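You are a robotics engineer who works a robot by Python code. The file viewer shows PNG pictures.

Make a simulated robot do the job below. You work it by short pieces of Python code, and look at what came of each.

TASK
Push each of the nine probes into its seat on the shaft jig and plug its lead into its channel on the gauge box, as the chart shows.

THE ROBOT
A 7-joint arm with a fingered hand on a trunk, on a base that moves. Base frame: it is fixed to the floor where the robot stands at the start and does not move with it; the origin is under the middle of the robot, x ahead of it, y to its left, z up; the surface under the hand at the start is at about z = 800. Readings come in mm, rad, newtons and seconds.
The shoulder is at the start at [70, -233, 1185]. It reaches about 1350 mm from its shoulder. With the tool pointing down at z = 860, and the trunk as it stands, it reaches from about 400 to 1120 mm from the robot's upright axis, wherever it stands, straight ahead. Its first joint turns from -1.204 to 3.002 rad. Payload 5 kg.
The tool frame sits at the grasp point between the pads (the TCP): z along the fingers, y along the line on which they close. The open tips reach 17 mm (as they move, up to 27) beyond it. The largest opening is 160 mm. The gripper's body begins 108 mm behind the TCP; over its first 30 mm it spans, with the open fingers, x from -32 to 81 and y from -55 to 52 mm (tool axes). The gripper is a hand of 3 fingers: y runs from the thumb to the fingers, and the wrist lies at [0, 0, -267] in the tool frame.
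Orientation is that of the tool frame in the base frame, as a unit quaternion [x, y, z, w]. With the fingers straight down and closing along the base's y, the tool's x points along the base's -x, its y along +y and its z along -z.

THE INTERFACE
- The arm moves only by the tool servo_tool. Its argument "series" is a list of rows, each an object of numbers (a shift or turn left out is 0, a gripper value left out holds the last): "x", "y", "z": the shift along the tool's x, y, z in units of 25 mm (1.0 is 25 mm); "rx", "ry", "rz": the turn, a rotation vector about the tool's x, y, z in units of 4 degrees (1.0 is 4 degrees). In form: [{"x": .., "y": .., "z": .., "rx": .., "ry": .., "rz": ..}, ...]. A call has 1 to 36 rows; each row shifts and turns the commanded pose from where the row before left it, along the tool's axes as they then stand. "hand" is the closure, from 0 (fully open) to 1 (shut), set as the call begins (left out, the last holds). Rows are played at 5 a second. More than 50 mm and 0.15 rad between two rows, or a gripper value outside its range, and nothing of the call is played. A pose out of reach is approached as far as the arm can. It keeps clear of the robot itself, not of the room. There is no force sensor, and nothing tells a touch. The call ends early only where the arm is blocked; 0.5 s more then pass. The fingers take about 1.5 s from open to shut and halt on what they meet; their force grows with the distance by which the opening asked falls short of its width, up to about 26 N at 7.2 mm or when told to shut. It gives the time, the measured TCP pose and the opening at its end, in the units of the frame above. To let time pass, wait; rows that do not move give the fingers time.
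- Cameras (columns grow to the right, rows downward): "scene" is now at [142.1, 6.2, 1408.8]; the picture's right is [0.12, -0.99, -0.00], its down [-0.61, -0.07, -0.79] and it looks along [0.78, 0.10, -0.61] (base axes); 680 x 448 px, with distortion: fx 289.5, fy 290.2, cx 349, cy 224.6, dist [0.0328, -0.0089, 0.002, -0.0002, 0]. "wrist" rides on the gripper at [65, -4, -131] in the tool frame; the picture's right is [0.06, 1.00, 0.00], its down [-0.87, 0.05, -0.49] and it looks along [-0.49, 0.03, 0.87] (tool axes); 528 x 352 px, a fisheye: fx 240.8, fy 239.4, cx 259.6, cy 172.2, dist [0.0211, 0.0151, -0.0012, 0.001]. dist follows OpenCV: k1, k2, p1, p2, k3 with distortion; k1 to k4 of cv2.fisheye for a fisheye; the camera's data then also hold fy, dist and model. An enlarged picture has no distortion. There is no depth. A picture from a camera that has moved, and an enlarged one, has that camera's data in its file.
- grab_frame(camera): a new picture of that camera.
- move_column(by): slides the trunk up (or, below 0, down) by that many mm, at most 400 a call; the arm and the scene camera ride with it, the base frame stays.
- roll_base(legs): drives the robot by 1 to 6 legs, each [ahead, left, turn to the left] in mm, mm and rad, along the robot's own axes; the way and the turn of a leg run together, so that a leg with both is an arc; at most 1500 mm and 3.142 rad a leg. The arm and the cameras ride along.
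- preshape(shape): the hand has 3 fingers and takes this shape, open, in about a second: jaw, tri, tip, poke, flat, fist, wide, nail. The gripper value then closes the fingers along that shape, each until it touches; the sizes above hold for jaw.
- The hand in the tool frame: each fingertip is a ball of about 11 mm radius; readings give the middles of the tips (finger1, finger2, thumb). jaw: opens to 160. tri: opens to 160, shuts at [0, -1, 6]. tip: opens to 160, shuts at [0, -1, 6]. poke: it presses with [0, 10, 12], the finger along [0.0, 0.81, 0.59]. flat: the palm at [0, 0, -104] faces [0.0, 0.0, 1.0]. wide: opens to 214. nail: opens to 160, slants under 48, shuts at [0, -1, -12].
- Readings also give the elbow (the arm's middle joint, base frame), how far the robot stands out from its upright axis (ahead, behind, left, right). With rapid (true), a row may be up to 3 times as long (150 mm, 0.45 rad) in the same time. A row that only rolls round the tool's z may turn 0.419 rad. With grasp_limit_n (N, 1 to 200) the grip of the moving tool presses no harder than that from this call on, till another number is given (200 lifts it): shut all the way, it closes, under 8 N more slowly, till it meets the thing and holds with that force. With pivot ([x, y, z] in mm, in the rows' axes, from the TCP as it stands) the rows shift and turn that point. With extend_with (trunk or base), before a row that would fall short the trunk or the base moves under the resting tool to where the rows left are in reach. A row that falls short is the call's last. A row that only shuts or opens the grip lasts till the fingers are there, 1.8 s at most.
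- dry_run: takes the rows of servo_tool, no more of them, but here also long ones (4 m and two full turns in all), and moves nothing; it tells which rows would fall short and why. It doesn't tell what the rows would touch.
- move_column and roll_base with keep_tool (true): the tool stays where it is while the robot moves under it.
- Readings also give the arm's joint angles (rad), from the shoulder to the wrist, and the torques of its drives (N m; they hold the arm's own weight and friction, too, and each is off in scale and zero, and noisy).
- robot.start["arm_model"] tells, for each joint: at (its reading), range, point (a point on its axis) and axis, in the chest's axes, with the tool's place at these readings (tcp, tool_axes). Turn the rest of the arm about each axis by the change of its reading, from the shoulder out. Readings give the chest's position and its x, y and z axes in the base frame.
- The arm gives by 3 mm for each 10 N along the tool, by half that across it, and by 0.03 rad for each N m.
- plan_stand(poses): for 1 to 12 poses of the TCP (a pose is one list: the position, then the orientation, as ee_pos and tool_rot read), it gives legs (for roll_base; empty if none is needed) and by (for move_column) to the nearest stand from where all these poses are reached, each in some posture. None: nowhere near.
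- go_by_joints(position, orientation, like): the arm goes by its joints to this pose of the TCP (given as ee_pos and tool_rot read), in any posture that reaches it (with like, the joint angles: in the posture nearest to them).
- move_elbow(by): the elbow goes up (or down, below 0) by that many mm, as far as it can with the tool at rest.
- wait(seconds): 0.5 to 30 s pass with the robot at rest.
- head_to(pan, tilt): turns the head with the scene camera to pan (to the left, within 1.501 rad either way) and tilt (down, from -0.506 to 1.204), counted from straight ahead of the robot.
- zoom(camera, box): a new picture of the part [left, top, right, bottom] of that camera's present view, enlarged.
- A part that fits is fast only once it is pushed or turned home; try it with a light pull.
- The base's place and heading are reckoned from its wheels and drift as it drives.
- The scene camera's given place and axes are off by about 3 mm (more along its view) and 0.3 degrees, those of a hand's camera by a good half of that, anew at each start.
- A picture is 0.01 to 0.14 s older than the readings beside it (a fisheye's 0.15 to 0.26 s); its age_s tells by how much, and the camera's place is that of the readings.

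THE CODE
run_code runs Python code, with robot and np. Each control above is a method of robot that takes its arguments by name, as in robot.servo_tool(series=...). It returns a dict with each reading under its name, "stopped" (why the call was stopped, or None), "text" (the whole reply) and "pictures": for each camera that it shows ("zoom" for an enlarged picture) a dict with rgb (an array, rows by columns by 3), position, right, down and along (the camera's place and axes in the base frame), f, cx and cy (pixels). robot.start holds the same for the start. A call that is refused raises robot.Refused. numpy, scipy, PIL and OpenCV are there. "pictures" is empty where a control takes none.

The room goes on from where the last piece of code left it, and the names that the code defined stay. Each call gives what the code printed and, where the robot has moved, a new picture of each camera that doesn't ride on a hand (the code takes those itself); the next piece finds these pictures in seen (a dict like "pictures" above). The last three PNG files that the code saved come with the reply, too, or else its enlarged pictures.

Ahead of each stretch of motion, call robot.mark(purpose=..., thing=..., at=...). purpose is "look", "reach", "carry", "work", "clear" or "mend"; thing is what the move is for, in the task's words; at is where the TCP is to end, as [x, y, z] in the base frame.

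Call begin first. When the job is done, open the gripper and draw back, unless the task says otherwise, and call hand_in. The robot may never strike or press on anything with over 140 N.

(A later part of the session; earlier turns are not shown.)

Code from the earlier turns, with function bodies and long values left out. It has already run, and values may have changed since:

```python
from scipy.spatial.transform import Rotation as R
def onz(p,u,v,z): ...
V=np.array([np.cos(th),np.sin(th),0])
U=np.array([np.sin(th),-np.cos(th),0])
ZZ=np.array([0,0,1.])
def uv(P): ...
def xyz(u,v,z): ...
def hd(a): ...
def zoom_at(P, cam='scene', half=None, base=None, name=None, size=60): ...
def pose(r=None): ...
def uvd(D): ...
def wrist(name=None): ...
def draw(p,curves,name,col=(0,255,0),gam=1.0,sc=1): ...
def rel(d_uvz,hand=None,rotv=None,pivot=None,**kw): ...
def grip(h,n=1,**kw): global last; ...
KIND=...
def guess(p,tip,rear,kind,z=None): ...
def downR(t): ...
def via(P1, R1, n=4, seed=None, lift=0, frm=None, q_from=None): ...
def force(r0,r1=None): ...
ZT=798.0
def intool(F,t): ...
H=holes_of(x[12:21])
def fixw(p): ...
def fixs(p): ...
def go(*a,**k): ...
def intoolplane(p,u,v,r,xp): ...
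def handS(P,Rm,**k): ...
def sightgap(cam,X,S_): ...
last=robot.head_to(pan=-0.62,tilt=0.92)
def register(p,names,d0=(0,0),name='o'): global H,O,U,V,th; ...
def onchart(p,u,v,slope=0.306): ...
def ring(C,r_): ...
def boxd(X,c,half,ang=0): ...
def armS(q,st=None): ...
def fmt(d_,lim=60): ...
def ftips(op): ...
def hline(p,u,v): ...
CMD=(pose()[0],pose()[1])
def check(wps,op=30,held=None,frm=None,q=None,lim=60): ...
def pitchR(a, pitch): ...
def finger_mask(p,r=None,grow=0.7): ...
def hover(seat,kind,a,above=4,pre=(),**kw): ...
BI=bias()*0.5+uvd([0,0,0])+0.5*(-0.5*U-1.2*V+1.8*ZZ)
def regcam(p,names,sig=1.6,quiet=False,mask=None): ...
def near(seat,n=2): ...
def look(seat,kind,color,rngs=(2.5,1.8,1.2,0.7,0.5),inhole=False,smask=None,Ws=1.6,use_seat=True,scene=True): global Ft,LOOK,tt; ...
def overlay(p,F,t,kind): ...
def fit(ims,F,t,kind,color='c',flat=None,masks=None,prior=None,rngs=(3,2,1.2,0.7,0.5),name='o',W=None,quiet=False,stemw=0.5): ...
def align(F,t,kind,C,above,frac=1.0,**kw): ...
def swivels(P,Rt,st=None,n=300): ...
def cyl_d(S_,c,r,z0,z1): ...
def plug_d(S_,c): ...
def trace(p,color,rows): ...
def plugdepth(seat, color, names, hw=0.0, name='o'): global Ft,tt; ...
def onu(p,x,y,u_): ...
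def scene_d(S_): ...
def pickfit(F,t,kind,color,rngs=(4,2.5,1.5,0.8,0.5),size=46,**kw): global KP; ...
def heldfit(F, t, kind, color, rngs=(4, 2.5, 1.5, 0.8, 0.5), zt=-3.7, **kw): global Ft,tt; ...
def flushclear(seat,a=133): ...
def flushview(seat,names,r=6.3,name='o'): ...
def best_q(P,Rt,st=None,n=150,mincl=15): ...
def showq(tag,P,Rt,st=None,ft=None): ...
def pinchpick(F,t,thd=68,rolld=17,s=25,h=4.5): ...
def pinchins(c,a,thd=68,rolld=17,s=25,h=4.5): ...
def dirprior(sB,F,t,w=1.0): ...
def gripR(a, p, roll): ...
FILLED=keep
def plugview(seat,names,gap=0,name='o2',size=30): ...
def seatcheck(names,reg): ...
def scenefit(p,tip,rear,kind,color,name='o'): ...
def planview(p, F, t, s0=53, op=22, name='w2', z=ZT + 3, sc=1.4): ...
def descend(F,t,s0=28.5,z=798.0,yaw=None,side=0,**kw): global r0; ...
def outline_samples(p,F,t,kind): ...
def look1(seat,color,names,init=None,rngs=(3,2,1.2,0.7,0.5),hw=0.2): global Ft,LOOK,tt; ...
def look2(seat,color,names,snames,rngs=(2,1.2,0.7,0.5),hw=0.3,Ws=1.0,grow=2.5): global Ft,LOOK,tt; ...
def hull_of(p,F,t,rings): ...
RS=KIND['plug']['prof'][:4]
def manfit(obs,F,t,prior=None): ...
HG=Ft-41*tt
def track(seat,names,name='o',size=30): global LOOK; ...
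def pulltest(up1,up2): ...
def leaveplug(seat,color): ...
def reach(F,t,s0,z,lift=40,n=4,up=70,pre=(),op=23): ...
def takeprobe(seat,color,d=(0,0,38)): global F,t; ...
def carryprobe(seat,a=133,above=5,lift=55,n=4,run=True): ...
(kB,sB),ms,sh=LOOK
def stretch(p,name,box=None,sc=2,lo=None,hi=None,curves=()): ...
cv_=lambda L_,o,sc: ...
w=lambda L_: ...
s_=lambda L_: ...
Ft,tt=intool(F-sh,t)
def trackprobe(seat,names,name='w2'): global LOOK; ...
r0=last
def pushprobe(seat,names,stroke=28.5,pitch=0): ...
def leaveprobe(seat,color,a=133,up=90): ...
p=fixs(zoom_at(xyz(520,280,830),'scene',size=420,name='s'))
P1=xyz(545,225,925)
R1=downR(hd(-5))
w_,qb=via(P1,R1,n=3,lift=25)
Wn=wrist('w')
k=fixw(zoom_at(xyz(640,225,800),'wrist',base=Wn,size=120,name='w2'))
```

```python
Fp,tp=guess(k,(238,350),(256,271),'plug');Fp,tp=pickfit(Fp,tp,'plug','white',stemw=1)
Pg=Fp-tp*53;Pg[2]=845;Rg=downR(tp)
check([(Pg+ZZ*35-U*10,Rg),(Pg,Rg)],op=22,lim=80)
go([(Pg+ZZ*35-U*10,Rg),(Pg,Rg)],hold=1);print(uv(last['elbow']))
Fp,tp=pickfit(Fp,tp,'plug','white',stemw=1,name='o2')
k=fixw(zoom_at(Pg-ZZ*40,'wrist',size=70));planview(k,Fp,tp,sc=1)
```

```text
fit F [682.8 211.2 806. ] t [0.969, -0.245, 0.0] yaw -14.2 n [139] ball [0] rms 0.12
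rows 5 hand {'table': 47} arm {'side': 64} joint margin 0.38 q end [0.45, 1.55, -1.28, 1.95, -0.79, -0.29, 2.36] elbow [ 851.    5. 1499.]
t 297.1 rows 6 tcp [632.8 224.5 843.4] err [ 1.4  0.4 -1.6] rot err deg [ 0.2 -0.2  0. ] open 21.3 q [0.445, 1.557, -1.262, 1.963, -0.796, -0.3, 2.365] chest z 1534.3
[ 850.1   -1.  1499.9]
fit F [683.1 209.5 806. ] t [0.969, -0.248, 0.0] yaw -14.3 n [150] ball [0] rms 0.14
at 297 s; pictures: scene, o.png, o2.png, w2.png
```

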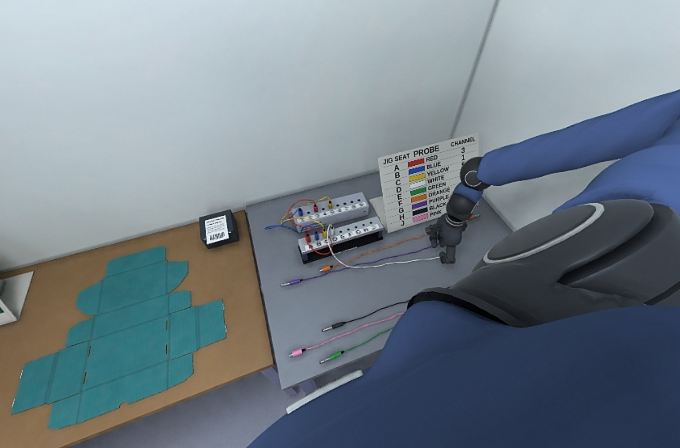

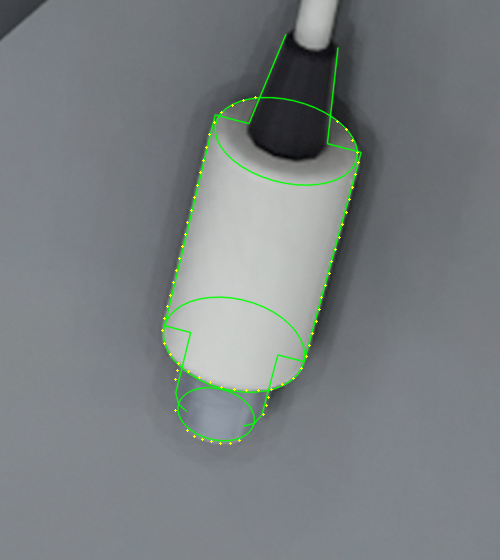

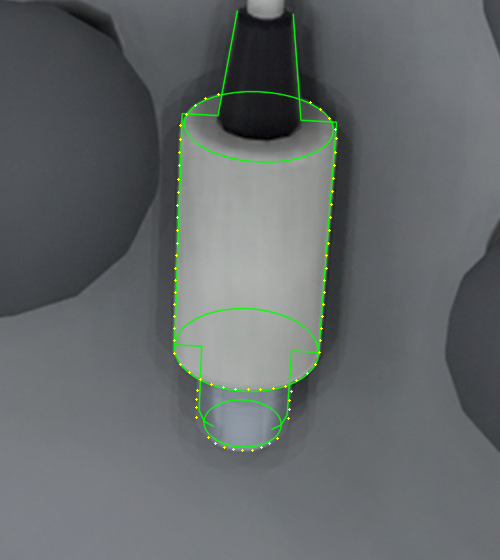

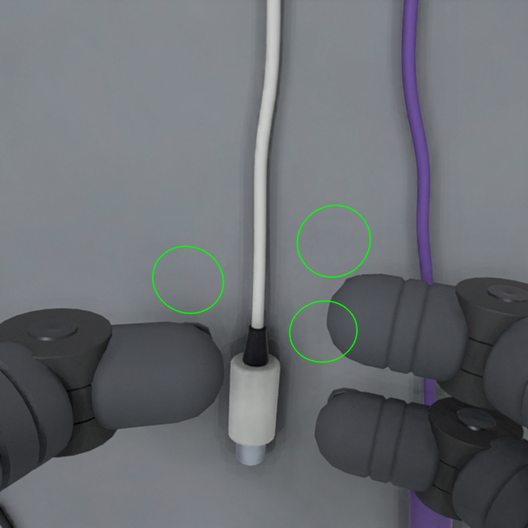

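```python
def campose(Wn):
    # tool pose from the wrist picture's own camera data
    A=np.stack([Wn['right'],Wn['down'],Wn['along']],1);Rm=A@MOUNT_R.T;return np.array(Wn['position'])-Rm@MOUNT_P,Rm
s0_=robot.start;w0_=s0_['pictures']['wrist'];P_,R_=pose(s0_);MOUNT_R=R_.T@np.stack([w0_['right'],w0_['down'],w0_['along']],1);MOUNT_P=R_.T@(np.array(w0_['position'])-P_);print(MOUNT_P,MOUNT_R.T.round(3).tolist())
_wrist0=globals().get('_wrist0',wrist)
def wrist(name=None):
    global last
    p=_wrist0(name);P,Rm=campose(p);last=dict(last);last['ee_pos']=P.tolist();last['tool_rot']=R.from_matrix(Rm).as_quat().tolist();return p
def takeplug(seat,color,F,t,s0=54.5,z=800.8,d=(-6,0,55),**kw):
    descend(F,t,s0=s0,z=z,**kw)
    grip(1.0,n=4,grasp_limit_n=5)
    robot.mark(purpose='carry',thing='%s plug to channel %s'%(color,seat),at=[float(x) for x in H[seat]+ZZ*60])
    rel([0,0,16],vmax=8,ease=False,show=False)
    rel([d[0],d[1],d[2]-16],vmax=14,hold=2,grasp_limit_n=24);print(last['fingertips'])
def heldplug(color,t0=(-0.866,-0.48,0.1),h0=(-13.5,-2,-1.5),rngs=(5,3,2,1.2,0.7,0.5),hw=0.08):
    global Ft,tt,HG,kB
    Wn=wrist();P,Rm=pose();t0=np.array(t0)/np.linalg.norm(t0);h0=np.array(h0,float);F=P+Rm@(h0+41*t0)
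    kB=fixw(zoom_at(F-Rm@t0*8,'wrist',base=Wn,size=40))
    F,t=fit([kB],F,Rm@t0,'plug',color,masks=[finger_mask(kB,grow=1.5)],rngs=rngs,stemw=1,prior=lambda F2,t2:hw*(Rm.T@(F2-41*t2-P)-h0));Ft,tt=intool(F,t);HG=Ft-41*tt;print('hinge',HG.round(1));return F,t
takeplug('2','white',Fp,tp)
F,t=heldplug('white')
p=fixs(zoom_at(pose()[0],'scene',size=130,name='s'))
```

```text
[  63.4   -3.6 -129.8] [[0.061, 0.998, 0.002], [-0.869, 0.054, -0.492], [-0.491, 0.028, 0.871]]
t 298.5 rows 6 tcp [629.5 223.4 799.1] err [ 0.6  0.8 -0.7] rot err deg [ 0.2 -0.3  0.1] open 21.1 q [0.414, 1.497, -1.278, 1.895, -0.745, -0.319, 2.33] chest z 1534.3
force [-0.4 -0.   1.6] off [-0.8  0.4 -6.9]
t 299.8 open 0.1 [[14.8, 6.1, -10.8], [-15.2, 7.0, -11.1], [-0.1, -11.4, -12.2]] tcp [629.8 225.4 799.3] tq [12.81, 35.76, 13.35, 4.7, 0.11, 0.05, 0.46] None
t 302.4 rows 7 tcp [625.1 223.8 853.9] err [ 2.2  1.2 -0.9] rot err deg [ 0.2 -0.3  0.1] open 0.1 q [0.438, 1.564, -1.237, 1.986, -0.815, -0.307, 2.382] chest z 1534.3
[[14.7, 4.1, -12.1], [-14.3, 5.3, -11.4], [0.2, -10.0, -13.0]]
fit F [665.6 194.5 851.8] t [0.756, -0.616, -0.222] yaw -39.2 n [82] ball [0] rms 0.09
in tool: F [-48.6 -20.4   0.8] t [-0.883, -0.416, 0.219] roll -25.2 tilt 12.6 dist [('5.3', 's 68.9'), ('9.0', 's 43.6'), ('11.7', 's 50.4')]
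hinge [-12.4  -3.3  -8.2]
at 302 s; pictures: scene, o.png, s.png
```

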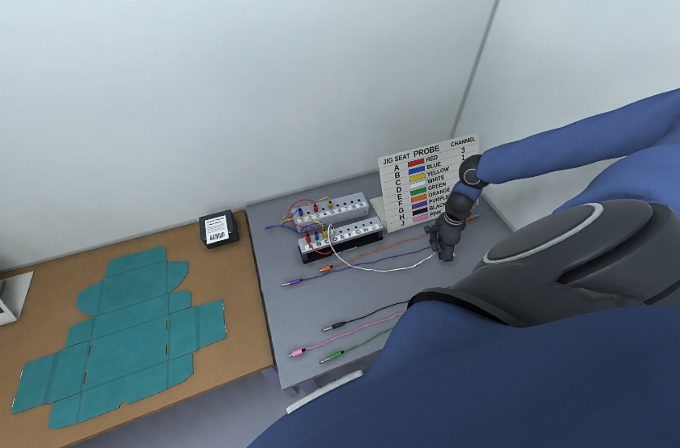

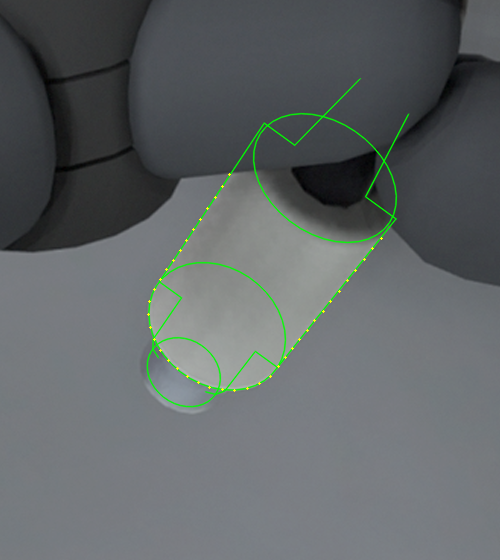

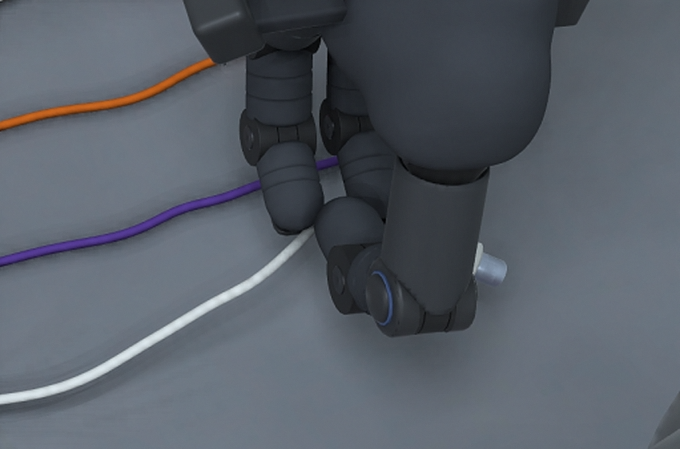

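```python
MOUNT_P=np.array([65,-4,-131.])
KIND['plug']['r']=8.25
F,t=heldplug('white',t0=(-0.89,-0.43,0.12),h0=(-15,-3,-2),hw=0.3,rngs=(2,1.2,0.7,0.5))
stretch(kB,'w2',box=(130,130,400,400),sc=3,curves=overlay(kB,F,t,'plug'))
sB=fixs(zoom_at(F,'scene',size=45));stretch(sB,'s',box=(240,140,440,310),sc=3,curves=overlay(sB,F,t,'plug'))
```

```text
fit F [668.7 192.9 848.4] t [0.747, -0.653, -0.126] yaw -41.2 n [116] ball [0] rms 0.08
in tool: F [-50.4 -21.5   3. ] t [-0.883, -0.453, 0.123] roll -27.1 tilt 7.0 dist [('9.5', 's 70.9'), ('11.5', 's 45.8'), ('16.1', 's 51.9')]
hinge [-14.2  -2.9  -2. ]
at 302 s; pictures: o.png, w2.png, s.png
```

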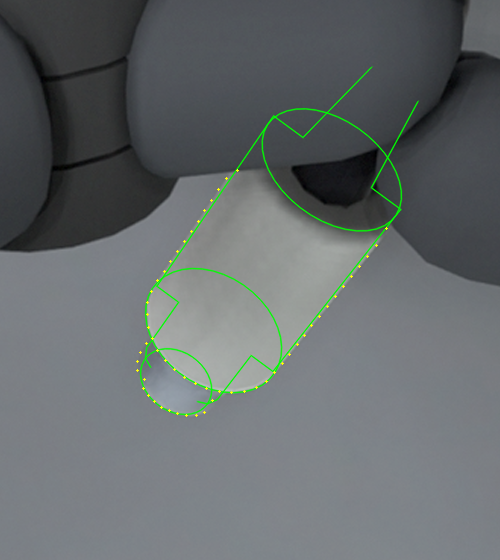

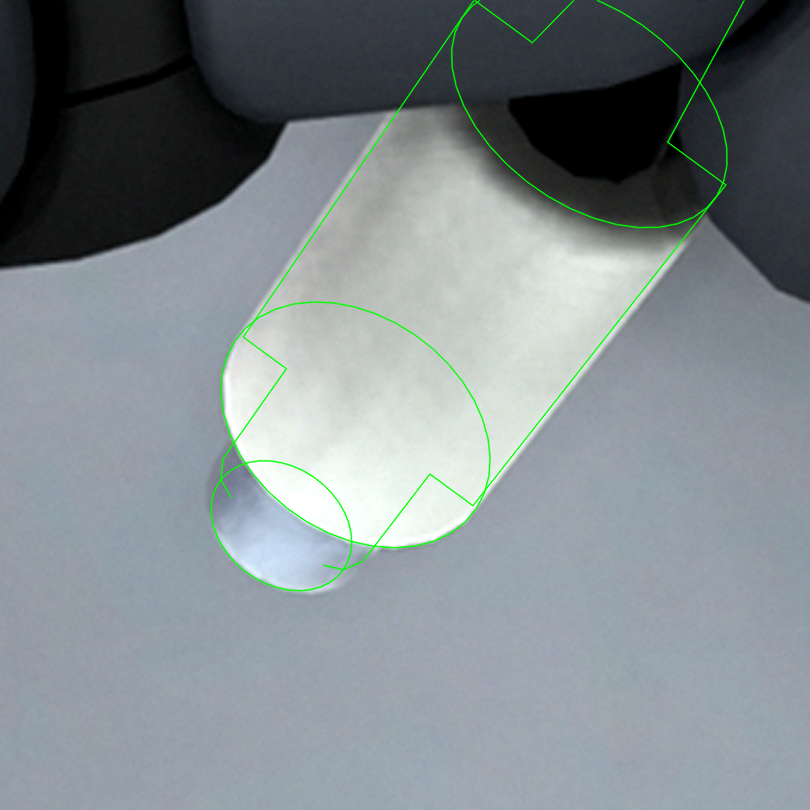

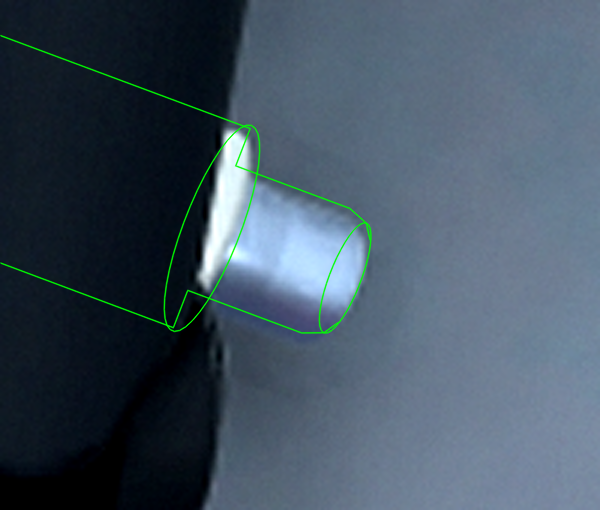

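```python
def insclear(seat,Ri):
    t_=Ri@tt;ft=last['fingertips']
    Pa=H[seat]-ZZ*2-Ri@(Ft+tt*11);Pb=H[seat]+ZZ*38-Ri@HG
    print(' lean',np.degrees(np.arcsin(uvd(t_*100)[:2]/100)).round(1),'tilted',fmt(scene_d(handS(Pa,Ri,ft=ft)),40),'home',fmt(scene_d(handS(Pb,Ri,ft=ft)),40))
for a,pp in [(140,28),(150,28),(150,24),(158,28)]:
    print(a,pp);insclear('2',gripR(a,pp,-27))
QP=[0.724,1.152,-1.395,1.677,0.007,0.12,2.11]
def plugpath(seat,Ri,pos,above=12,seed=None):
    P1=H[seat]+ZZ*above-Ri@(Ft+tt*11)-BI
    w_,qb=via(P1+ZZ*35,Ri,n=len(pos)+1,seed=seed or QP)
    wps=[(xyz(*p_),w[1]) for p_,w in zip(pos,w_)]+[w_[-1],(P1,Ri)]
    check(wps,op=2,lim=70);return wps
Ri=gripR(150,27,-27)
wps=plugpath('2',Ri,[(500,240,1040),(330,280,1220),(170,390,1300),(140,510,1220),(180,560,1060)])
go(wps,dry=True,wmax=0.148)
```

```text
140 28
 lean [ 15.8 -13.4] tilted {'plugs': 5} home {'box': 32, 'probes': 31, 'plugs': 4}
150 28
 lean [ 18.  -10.4] tilted {'plugs': 7} home {'box': 32, 'plugs': 7}
150 24
 lean [14.6 -8.5] tilted {'plugs': 10} home {'box': 31, 'jig': 39, 'plugs': 6}
158 28
 lean [19.3 -7.8] tilted {'plugs': 8} home {'box': 32, 'chart': 31, 'plugs': 8}
rows 29 hand {'table': 69, 'box': 52, 'jig': 62, 'chart': 69, 'probes': 58, 'plugs': 17} arm {'side': 57, 'chart': 67, 'prop': 111} joint margin -40.60 q end [0.23, 0.91, -0.55, 1.62, -0.48, 0.09, 1.85] elbow [ 706.   52. 1195.]
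dry 29 would fall short: row 12, 13, 14, 15, 16 (row 12: joint 4, 7 at its end (1 is at the shoulder); short by 12.0 mm and 0.0 rad; another posture of the arm reaches the last pose; with extend_with the robot looks for a place from which the rows are in reach)
fingertips at the last pose, as now bent (base frame): [[1054.0, 270.0, 949.0], [1064.0, 255.0, 925.0], [1045.0, 263.0, 931.0]]
at 302 s; pictures: scene
```

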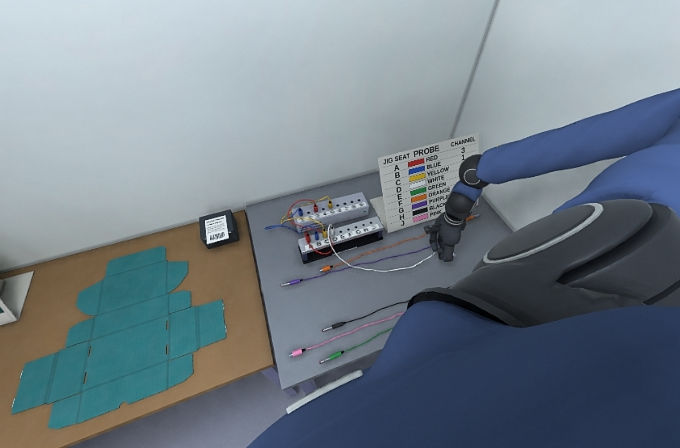

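```python
def plugpath2(seat,Ri,pts,above=12):
    P1=H[seat]+ZZ*above-Ri@(Ft+tt*11)-BI
    wps=[(xyz(*p_[:3]),gripR(*p_[3:])) for p_ in pts]+[(P1+ZZ*35,Ri),(P1,Ri)]
    check(wps,op=2,lim=70);return wps
wps=plugpath2('2',Ri,[(480,270,1030,168,80,-8),(310,345,1190,165,68,-20),(165,430,1280,160,52,-27),(135,530,1210,155,38,-27),(180,565,1060,152,30,-27)])
go(wps,dry=True,wmax=0.148)
```

```text
rows 28 hand {'table': 67, 'box': 52, 'jig': 62, 'chart': 69, 'probes': 58, 'plugs': 17} arm {'side': 64, 'chart': 68, 'prop': 114} joint margin 0.13 q end [0.37, 1.01, -0.83, 1.63, -0.3, 0.13, 1.97] elbow [ 728.   86. 1248.]
dry 28 every row is in reach
fingertips at the last pose, as now bent (base frame): [[1054.0, 271.0, 949.0], [1064.0, 255.0, 925.0], [1045.0, 263.0, 932.0]]
at 302 s; pictures: scene
```

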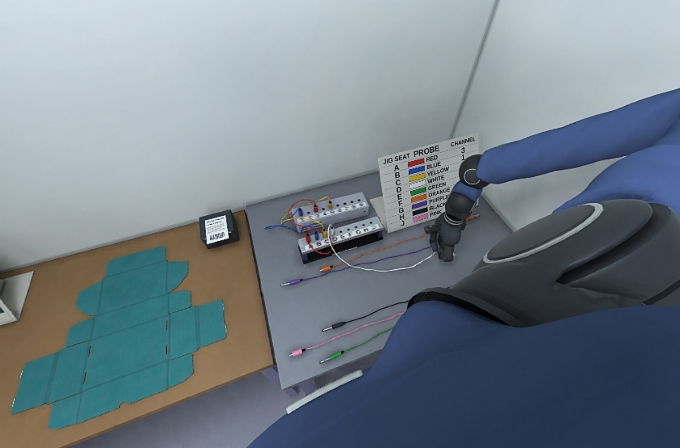

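```python
wps=plugpath2('2',Ri,[(480,270,1030,168,80,-8),(310,345,1190,165,68,-20),(165,430,1280,160,52,-27),(140,520,1210,155,38,-27),(200,550,1060,152,30,-27)])
go(wps,hold=2,wmax=0.148);print(last['fingertips'],uv(last['elbow']))
F,t,C=track('2',['2','4'])
Wn=wrist('w');p=fixs(zoom_at(xyz(250,480,900),'scene',size=220,name='s'))
```

```text
rows 27 hand {'table': 68, 'box': 52, 'jig': 62, 'chart': 69, 'probes': 58, 'plugs': 17} arm {'side': 64, 'chart': 68, 'prop': 114} joint margin 0.13 q end [0.37, 1.01, -0.84, 1.63, -0.29, 0.13, 1.97] elbow [ 728.   87. 1249.]
t 308.5 rows 29 tcp [213.1 567.8 928.4] err [ 1.5  0.8 -0.4] rot err deg [ 0.1  0.1 -0.1] open 0.1 q [0.447, 1.051, -0.949, 1.646, -0.223, 0.133, 2.016] chest z 1534.7
[[14.0, 3.8, -11.2], [-13.8, 4.5, -12.0], [0.9, -10.2, -11.7]] [ 732.7   97.1 1271.2]
  reg ['2', '4'] shift [-1.4  2.  -0.4] max res 0.1
tip-hole [-0.3  3.3 10.3] lean [ 16.7 -10. ] hinge-hole [-15.4  12.4  59.2]
at 309 s; pictures: scene, o.png, w.png, s.png
```

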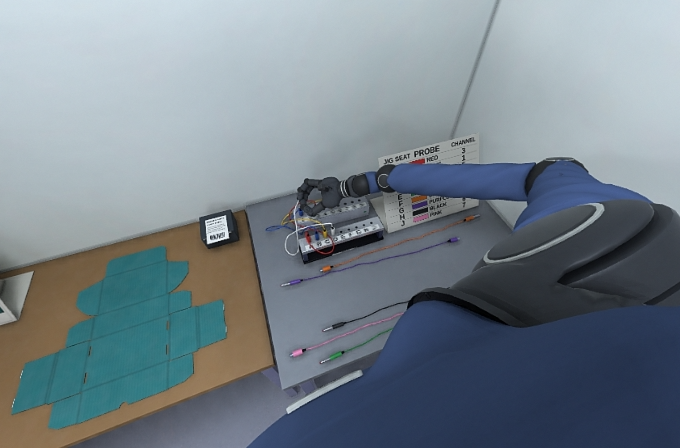

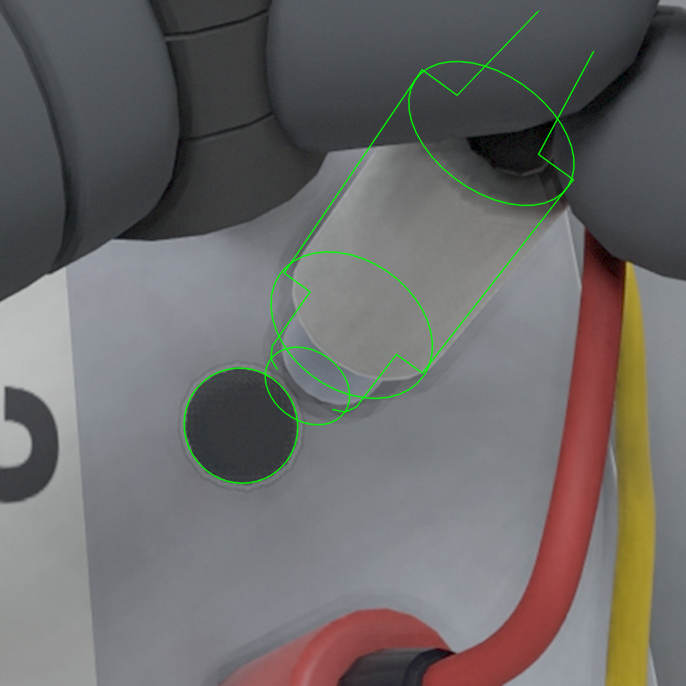

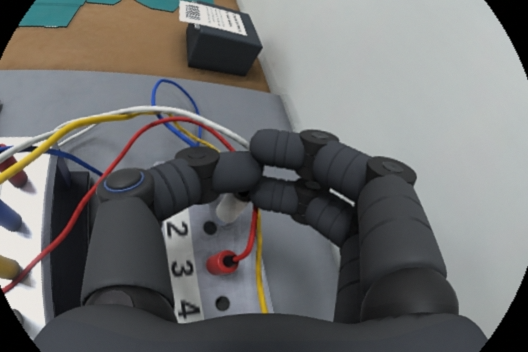

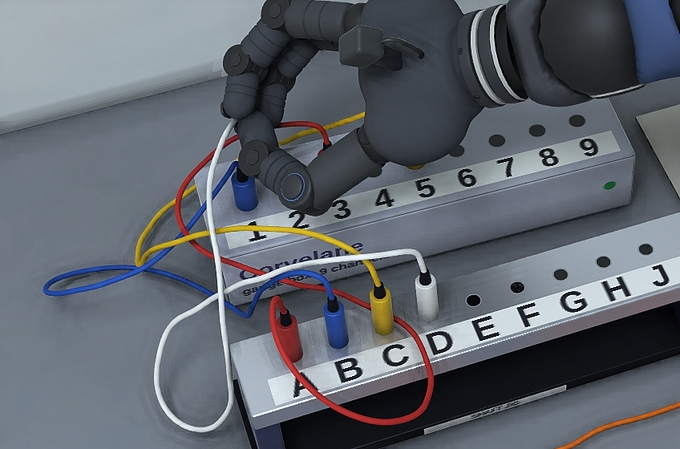

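```python
k=LOOK[0][0];sh=LOOK[2];P,Rm=pose();hg=P+sh+Rm@HG
F,t=manfit([(k,[(0,8.25),(27.2,8.25),(29,6.4)],np.array([(370,152),(320,228),(294,282),(305,335),(340,368),(385,380),(425,368),(480,312),(545,235)])/1.3,1),(k,RS,np.array([(283,345),(292,378),(315,398),(345,404),(368,393)])/1.3,1)],F,t,prior=lambda F2,t2:0.3*(F2-41*t2-hg))
Ft,tt=intool(F-sh,t);HG=Ft-41*tt;print('tip-hole',uvd(F+t*11-C),'lean',np.degrees(uvd(t)[:2]).round(1),HG)
draw(k,overlay(k,F,t,'plug'),'o',gam=0.55,sc=1.3)
```

```text
rms 0.18
in tool: F [-49.4 -21.3   5.6] t [-0.874, -0.452, 0.175] roll -27.4 tilt 10.1 dist [('8.2', 's 69.7'), ('11.7', 's 45.9'), ('15.6', 's 52.0')]
tip-hole [-2.4  6.   9.5] lean [14.  -8.5] [-13.5  -2.8  -1.6]
at 309 s; pictures: o.png
```

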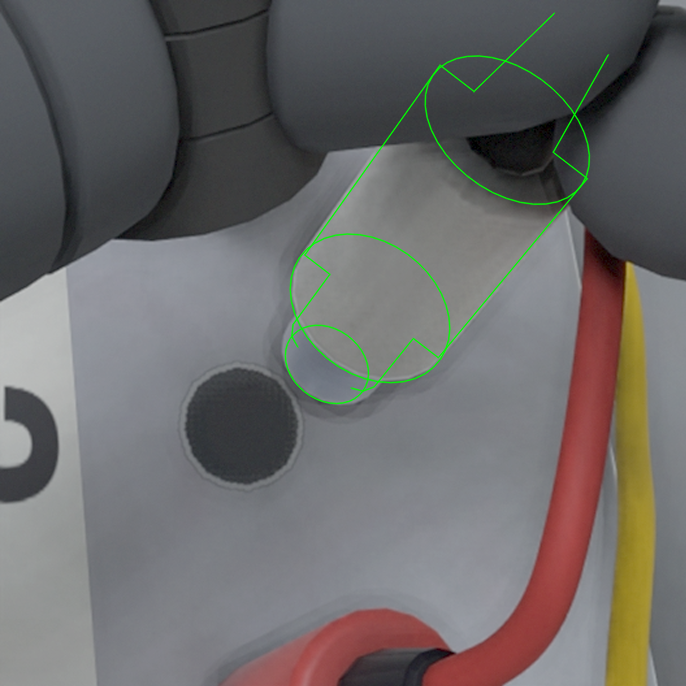

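```python
def wrap(f):
    if getattr(f,'wrapped',0): return f
    def g(*a,**k):
        wrist();return f(*a,**k)
    g.wrapped=1;return g
track,look1,look2,trackprobe,look,heldfit=map(wrap,(track,look1,look2,trackprobe,look,heldfit))
rel(uvd(C+ZZ*4.0-(F+t*11)),vmax=6,hold=2)
F,t,C=track('2',['4'])
```

```text
t 309.6 rows 5 tcp [215.6 562.8 923.5] err [1.6 1.8 0.1] rot err deg [ 0.1  0.1 -0.1] open 0.1 q [0.435, 1.054, -0.949, 1.649, -0.213, 0.133, 2.011] chest z 1534.7
  reg ['4'] shift [-2.   1.5  0.3] max res 0.1
tip-hole [-0.3 -0.   4. ] lean [14.1 -8.5] hinge-hole [-13.1   7.7  53.8]
at 310 s; pictures: scene, o.png
```

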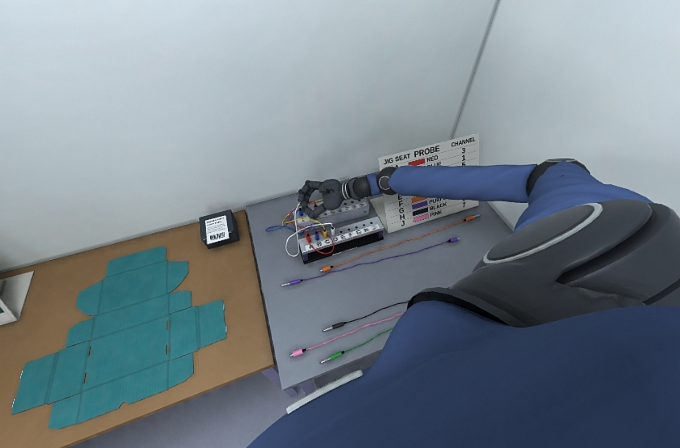

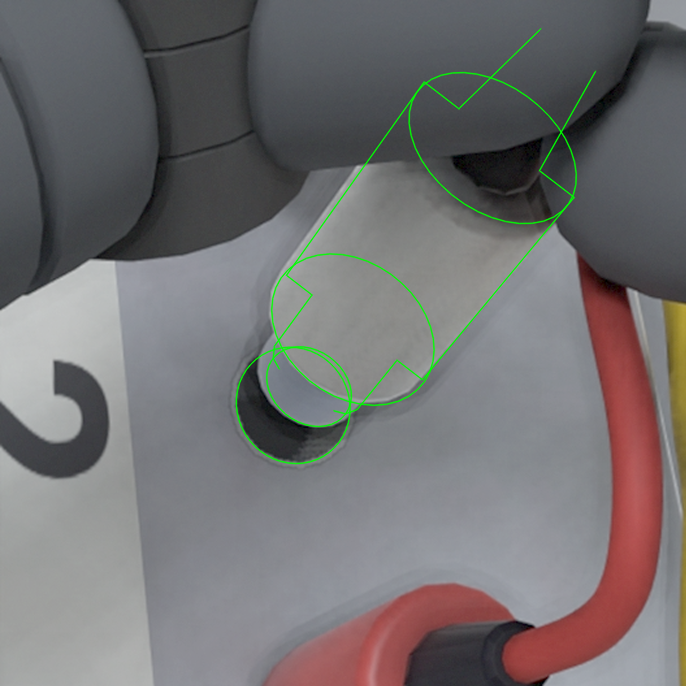

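```python
def tiltin(seat,color,names,corr=(0,0),depth=2.8):
    global r0
    robot.mark(purpose='work',thing='push %s plug into channel %s'%(color,seat),at=[float(x) for x in H[seat]+ZZ*42])
    tip=F+t*11-H[seat];D=-tip*np.array([1,1,0])+corr[0]*U+corr[1]*V
    r0=last;P0,R0=CMD
    go([(P0+D-ZZ*1.5,R0),(P0+D-ZZ*(tip[2]+depth),R0)],vmax=4,hold=1);f=force(r0);print(f)
    F2,t2,_=track(seat,names)
    if f[2]>7: print('blocked?');return False
    D=-(F2-41*t2-H[seat])*np.array([1,1,0]);P0,R0=CMD
    go([(P0+D*0.5+ZZ*0.5,R0),(P0+D-ZZ*0.5,R0)],vmax=5,hold=1);print(force(r0),last['fingertips'])
    plugview(seat,names,gap=6);return True
tiltin('2','white',['4'],corr=(0.3,0.2))
```

```text
t 310.7 rows 5 tcp [216.5 563.2 916.8] err [1.9 2.  0.3] rot err deg [ 0.1  0.1 -0.1] open 0.1 q [0.431, 1.047, -0.951, 1.637, -0.209, 0.14, 2.004] chest z 1534.7
[-0.7  1.1 -0.3]
  reg ['4'] shift [-0.6  1.8  0.6] max res 0.1
tip-hole [ 0.2 -0.2 -1. ] lean [14.1 -8.5] hinge-hole [-12.5   7.6  48.8]
t 312.0 rows 6 tcp [228.5 555.3 917.5] err [1.3 1.6 1.5] rot err deg [ 0.3  0.1 -0.2] open 0.1 q [0.412, 1.068, -0.946, 1.649, -0.199, 0.15, 2.004] chest z 1534.7
[-3.5  2.9  0.3] [[14.0, 3.8, -11.2], [-15.4, 5.4, -10.6], [0.9, -10.2, -11.7]]
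  reg ['4'] shift [-1.8  1.4  0.5] max res 0.1
at 312 s; pictures: scene, o.png, o2.png
```

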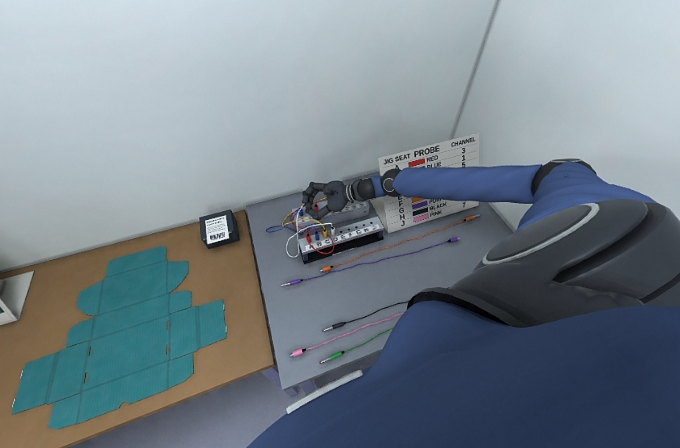

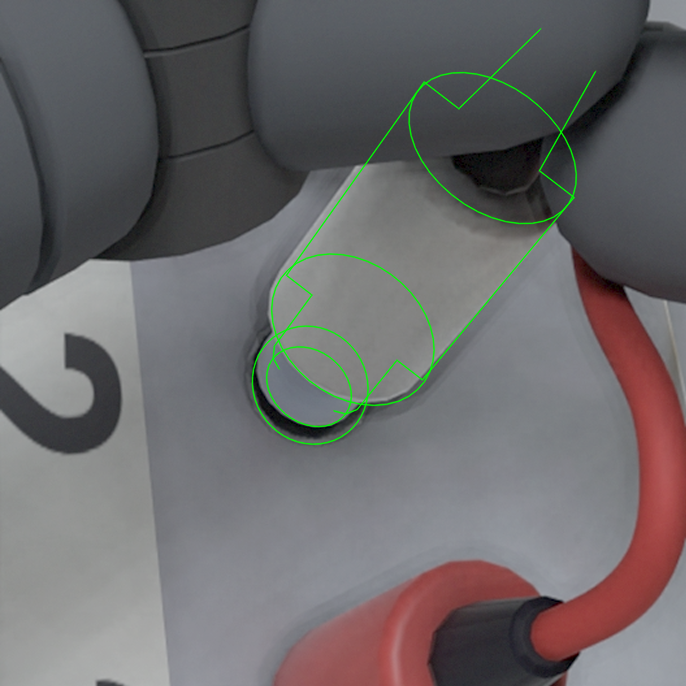

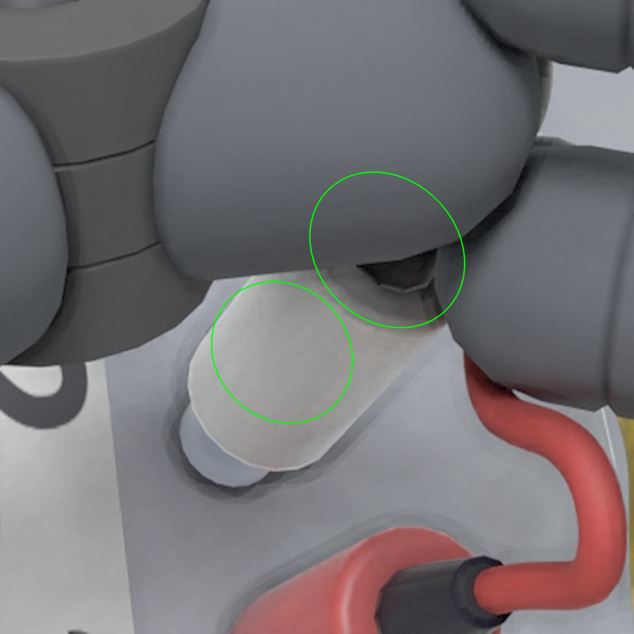

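```python
F,t,C=track('2',['4'],size=40)
Wn=wrist('w');p=fixs(zoom_at(H['2']+ZZ*30,'scene',size=90,name='s'))
```

```text
reg ['4'] shift [-1.8  1.4  0.5] max res 0.1
tip-hole [11.5 -7.4 -0.7] lean [14.1 -8.5] hinge-hole [-1.3  0.4 49.1]
at 312 s; pictures: o.png, w.png, s.png
```

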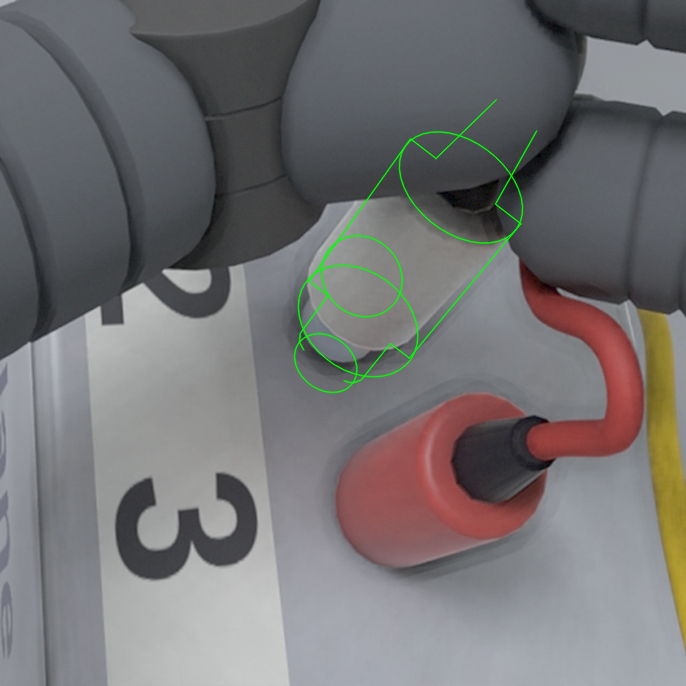

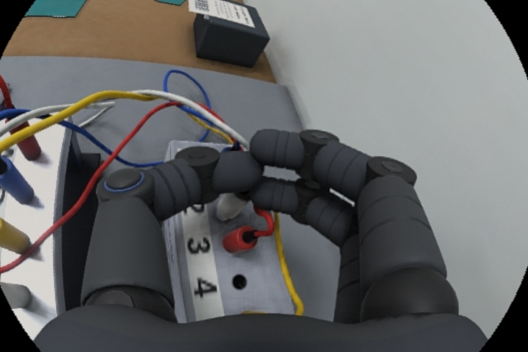

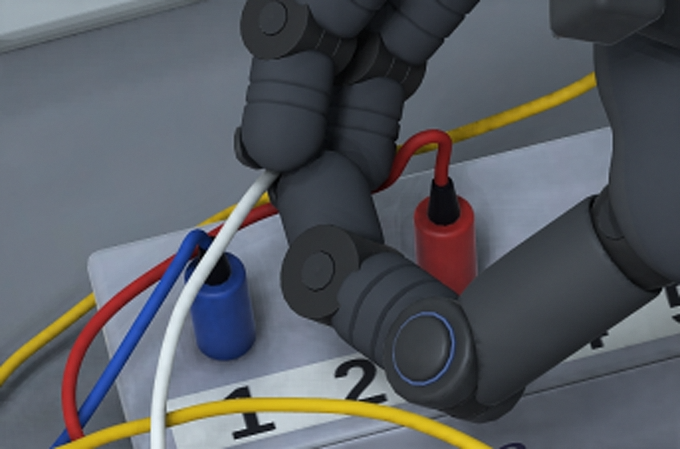

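```python
robot.mark(purpose='mend',thing='set white plug back into channel 2',at=[float(x) for x in pose()[0]-U*10+V*6])
P0,R0=CMD
go([(P0+ZZ*4-U*2+V*1.2,R0),(P0+ZZ*4.5-U*9.5+V*6,R0)],vmax=6,hold=2);print(force(r0))
F,t,C=track('2',['4'])
```

```text
t 313.3 rows 6 tcp [219.8 561.1 921.1] err [2.1 1.4 0.6] rot err deg [ 0.2 -0.  -0.2] open 0.1 q [0.426, 1.056, -0.942, 1.648, -0.213, 0.14, 2.007] chest z 1534.7
[-0.8  0.7 -1.3]
  reg ['4'] shift [-1.3  1.3  0.4] max res 0.0
tip-hole [ 3.7 -2.   2.5] lean [14.  -8.5] hinge-hole [-9.   5.7 52.3]
at 313 s; pictures: scene, o.png
```

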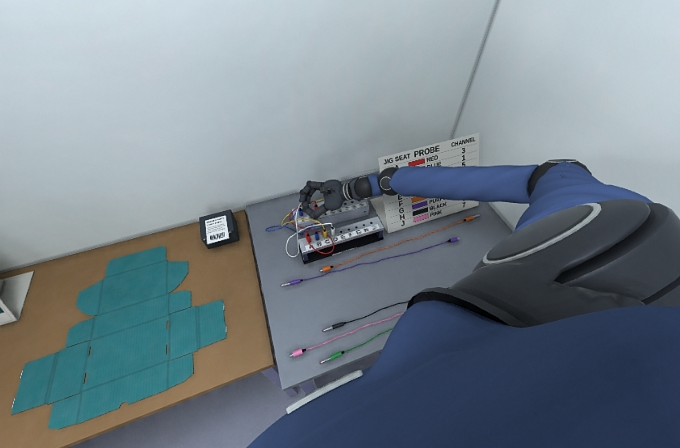

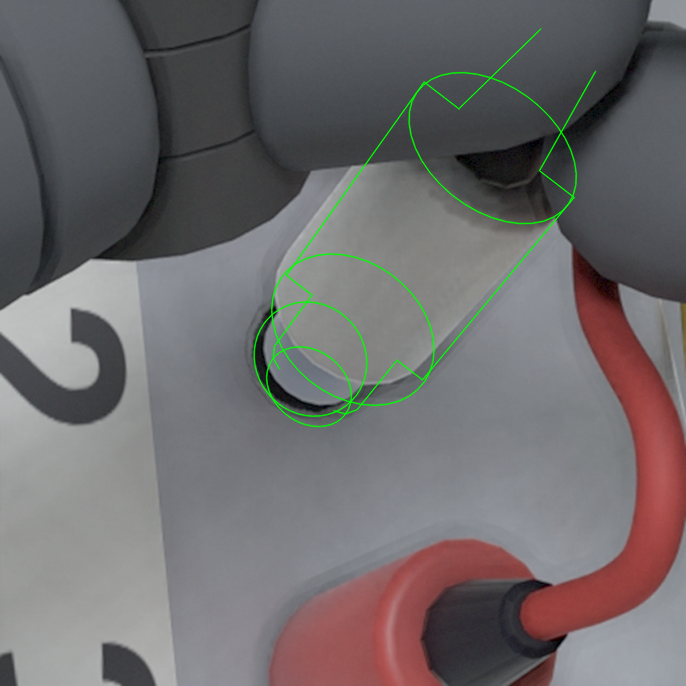

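```python
k=LOOK[0][0];sh=LOOK[2];P,Rm=pose();hg=P+sh+Rm@HG+ZZ*1.5
F,t=manfit([(k,[(0,8.25),(27.2,8.25),(29,6.4)],np.array([(350,168),(305,228),(277,280),(285,335),(320,372),(368,384),(408,372),(470,315),(540,238)])/1.3,1),(k,RS,np.array([(264,345),(272,378),(295,399),(325,405),(348,395)])/1.3,1)],F,t,prior=lambda F2,t2:0.4*(F2-41*t2-hg))
Ft,tt=intool(F-sh,t);HG=Ft-41*tt;print('tip-hole',uvd(F+t*11-C),'lean',np.degrees(uvd(t)[:2]).round(1),HG)
robot.mark(purpose='work',thing='push white plug into channel 2',at=[float(x) for x in H['2']+ZZ*42])
tip=F+t*11-C;D=-tip*np.array([1,1,0]);P0,R0=CMD
go([(P0+D,R0),(P0+D-ZZ*1,R0),(P0+D-ZZ*(tip[2]+4.5),R0)],vmax=3.5,hold=1);print(force(r0))
F,t,C=track('2',['4'])
```

```text
rms 0.17
in tool: F [-47.5 -21.3   6.2] t [-0.856, -0.474, 0.205] roll -29.0 tilt 11.8 dist [('8.6', 's 68.2'), ('11.2', 's 43.6'), ('15.7', 's 50.4')]
tip-hole [ 1.8 -2.2  3.6] lean [11.8 -9. ] [-12.4  -1.9  -2.2]
t 314.6 rows 6 tcp [217.2 563.8 914.3] err [1.3 1.9 1.9] rot err deg [ 0.2  0.  -0.3] open 0.1 q [0.426, 1.044, -0.944, 1.63, -0.213, 0.143, 1.998] chest z 1534.7
[-1.2  0.9  1.9]
  reg ['4'] shift [-1.9  2.6  0.7] max res 0.1
tip-hole [-0.6  1.2 -2.5] lean [11.8 -9. ] hinge-hole [-11.3   9.4  47.8]
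at 315 s; pictures: scene, o.png
```

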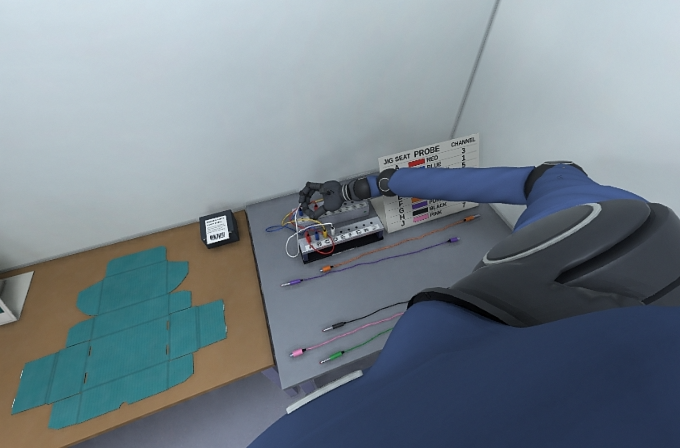

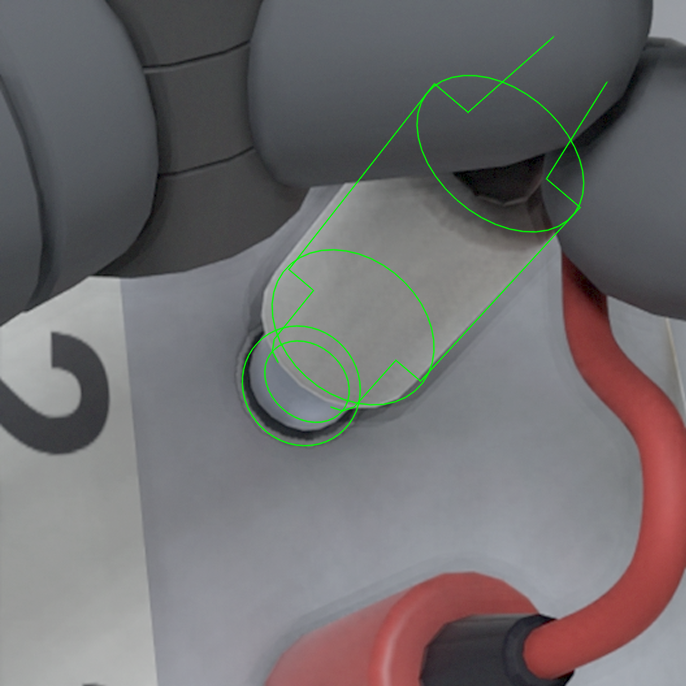

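```python
P0,R0=CMD;D=11.0*U-9.0*V
go([(P0+D*0.5-ZZ*1,R0),(P0+D-ZZ*3,R0)],vmax=4,hold=1);print(force(r0),last['fingertips'])
g=plugview('2',['4'],gap=5)
```

```text
t 316.3 rows 6 tcp [228.9 553.9 911.5] err [2.  1.1 2.1] rot err deg [ 0.2  0.  -0.3] open 0.1 q [0.422, 1.068, -0.967, 1.642, -0.185, 0.154, 2.005] chest z 1534.2
[-2.2  1.9  2.7] [[14.0, 3.8, -11.2], [-15.3, 5.5, -11.2], [0.3, -10.2, -13.5]]
  reg ['4'] shift [-0.7  1.4  0.5] max res 0.0
at 316 s; pictures: scene, o2.png
```

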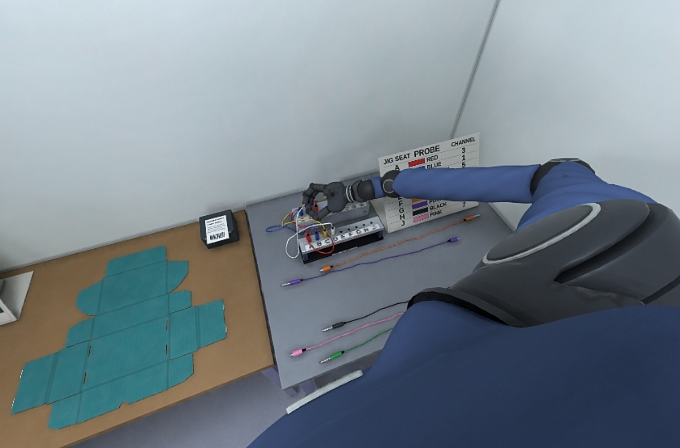

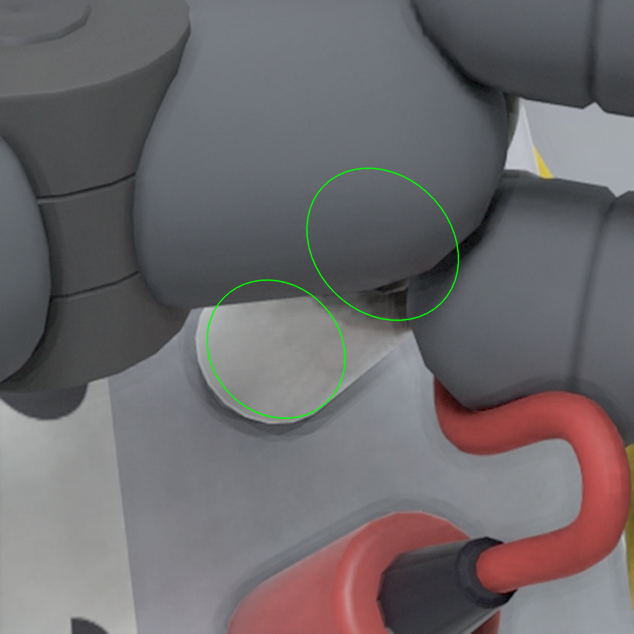

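```python
def pressplug(seat,names,first=8):
    rel([0,0,-first],vmax=3,hold=0);f=force(r0);print(f,last['fingertips'])
    for i in range(2):
        if f[2]<17:
            rel([0,0,-float(np.clip((21-f[2])/1.9,2.5,6))],vmax=3,hold=0);f=force(r0);print(f,last['fingertips'])
    plugview(seat,names)
pressplug('2',['4'])
```

```text
t 317.8 rows 5 tcp [228.7 554.7 906.3] err [1.8 1.9 4.9] rot err deg [ 0.1 -0.1 -0.3] open 0.1 q [0.419, 1.059, -0.967, 1.63, -0.183, 0.161, 1.998] chest z 1534.7
[-1.7  1.9  7.6] [[14.3, 4.6, -11.7], [-15.3, 5.5, -11.2], [0.0, -10.1, -12.8]]
t 319.0 rows 4 tcp [226.1 555.8 905.3] err [-0.8  3.   9.9] rot err deg [ 0.1 -0.4 -0.1] open 0.1 q [0.421, 1.054, -0.967, 1.623, -0.183, 0.162, 1.993] chest z 1533.2
[-3.3  2.8 18. ] [[14.3, 4.6, -11.7], [-15.7, 6.2, -11.2], [0.0, -10.1, -12.8]]
  reg ['4'] shift [-0.5  0.2  0.1] max res 0.0
at 319 s; pictures: scene, o2.png
```

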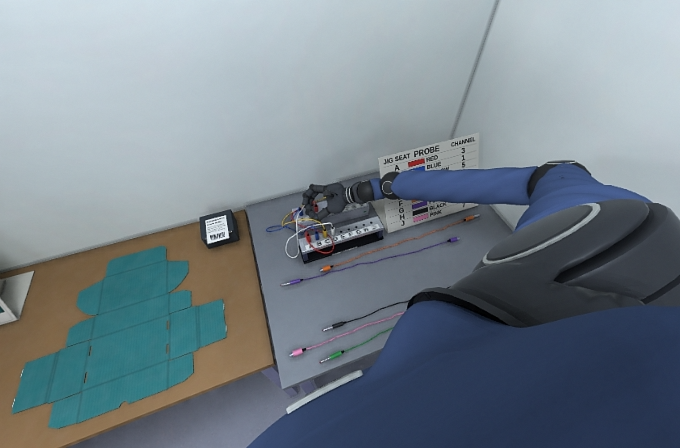

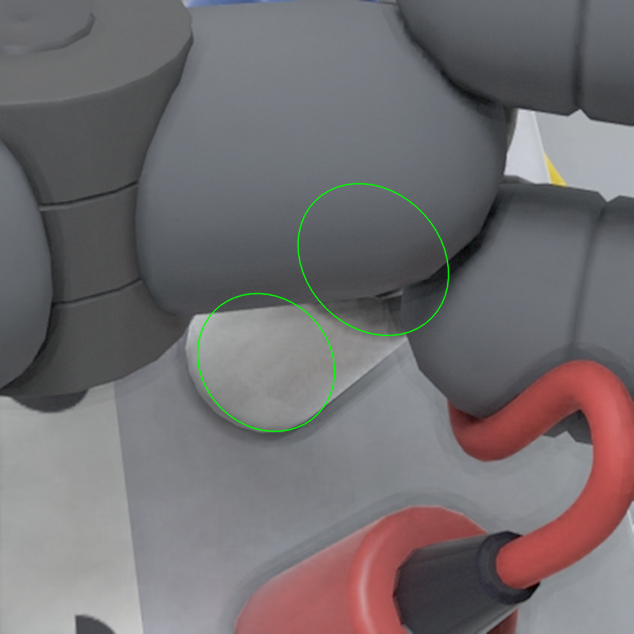

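```python
pulltest(10,4)
g=plugview('2',['4'])
P0,R0=CMD;FILLED.add('2');KIND['plug']['r']=8.0
robot.mark(purpose='clear',thing='white plug',at=[float(x) for x in P0-R0[:,2]*45+ZZ*65])
grip(0.87,grasp_limit_n=24)
go([(P0-R0[:,2]*5+ZZ*22,R0)],vmax=12,hold=1);print(force(r0))
Wn=wrist('w');p=fixs(zoom_at(H['2']+ZZ*30,'scene',size=90,name='s'))
```

```text
unloaded [-3.2  3.3 -0.2] [228.1 554.6 906.3]
pull [-2.1  3.  -2.6] [228.7 555.  907.1]
  reg ['4'] shift [-0.6 -0.4 -0.2] max res 0.0
t 321.8 open 21.1 [[14.7, 21.8, -12.1], [-14.7, 21.6, -12.3], [0.0, -21.7, -13.0]] tcp [228.9 554.6 907.4] tq [27.57, 27.48, 18.64, 9.34, 2.46, 0.9, 0.44] None
t 323.1 rows 5 tcp [232.8 550.6 933.1] err [2.1 0.  1.8] rot err deg [ 0.2 -0.  -0.2] open 20.9 q [0.414, 1.094, -0.942, 1.684, -0.197, 0.14, 2.023] chest z 1534.0
[-2.3  1.7 -1.8]
at 323 s; pictures: scene, o2.png, w.png, s.png
```

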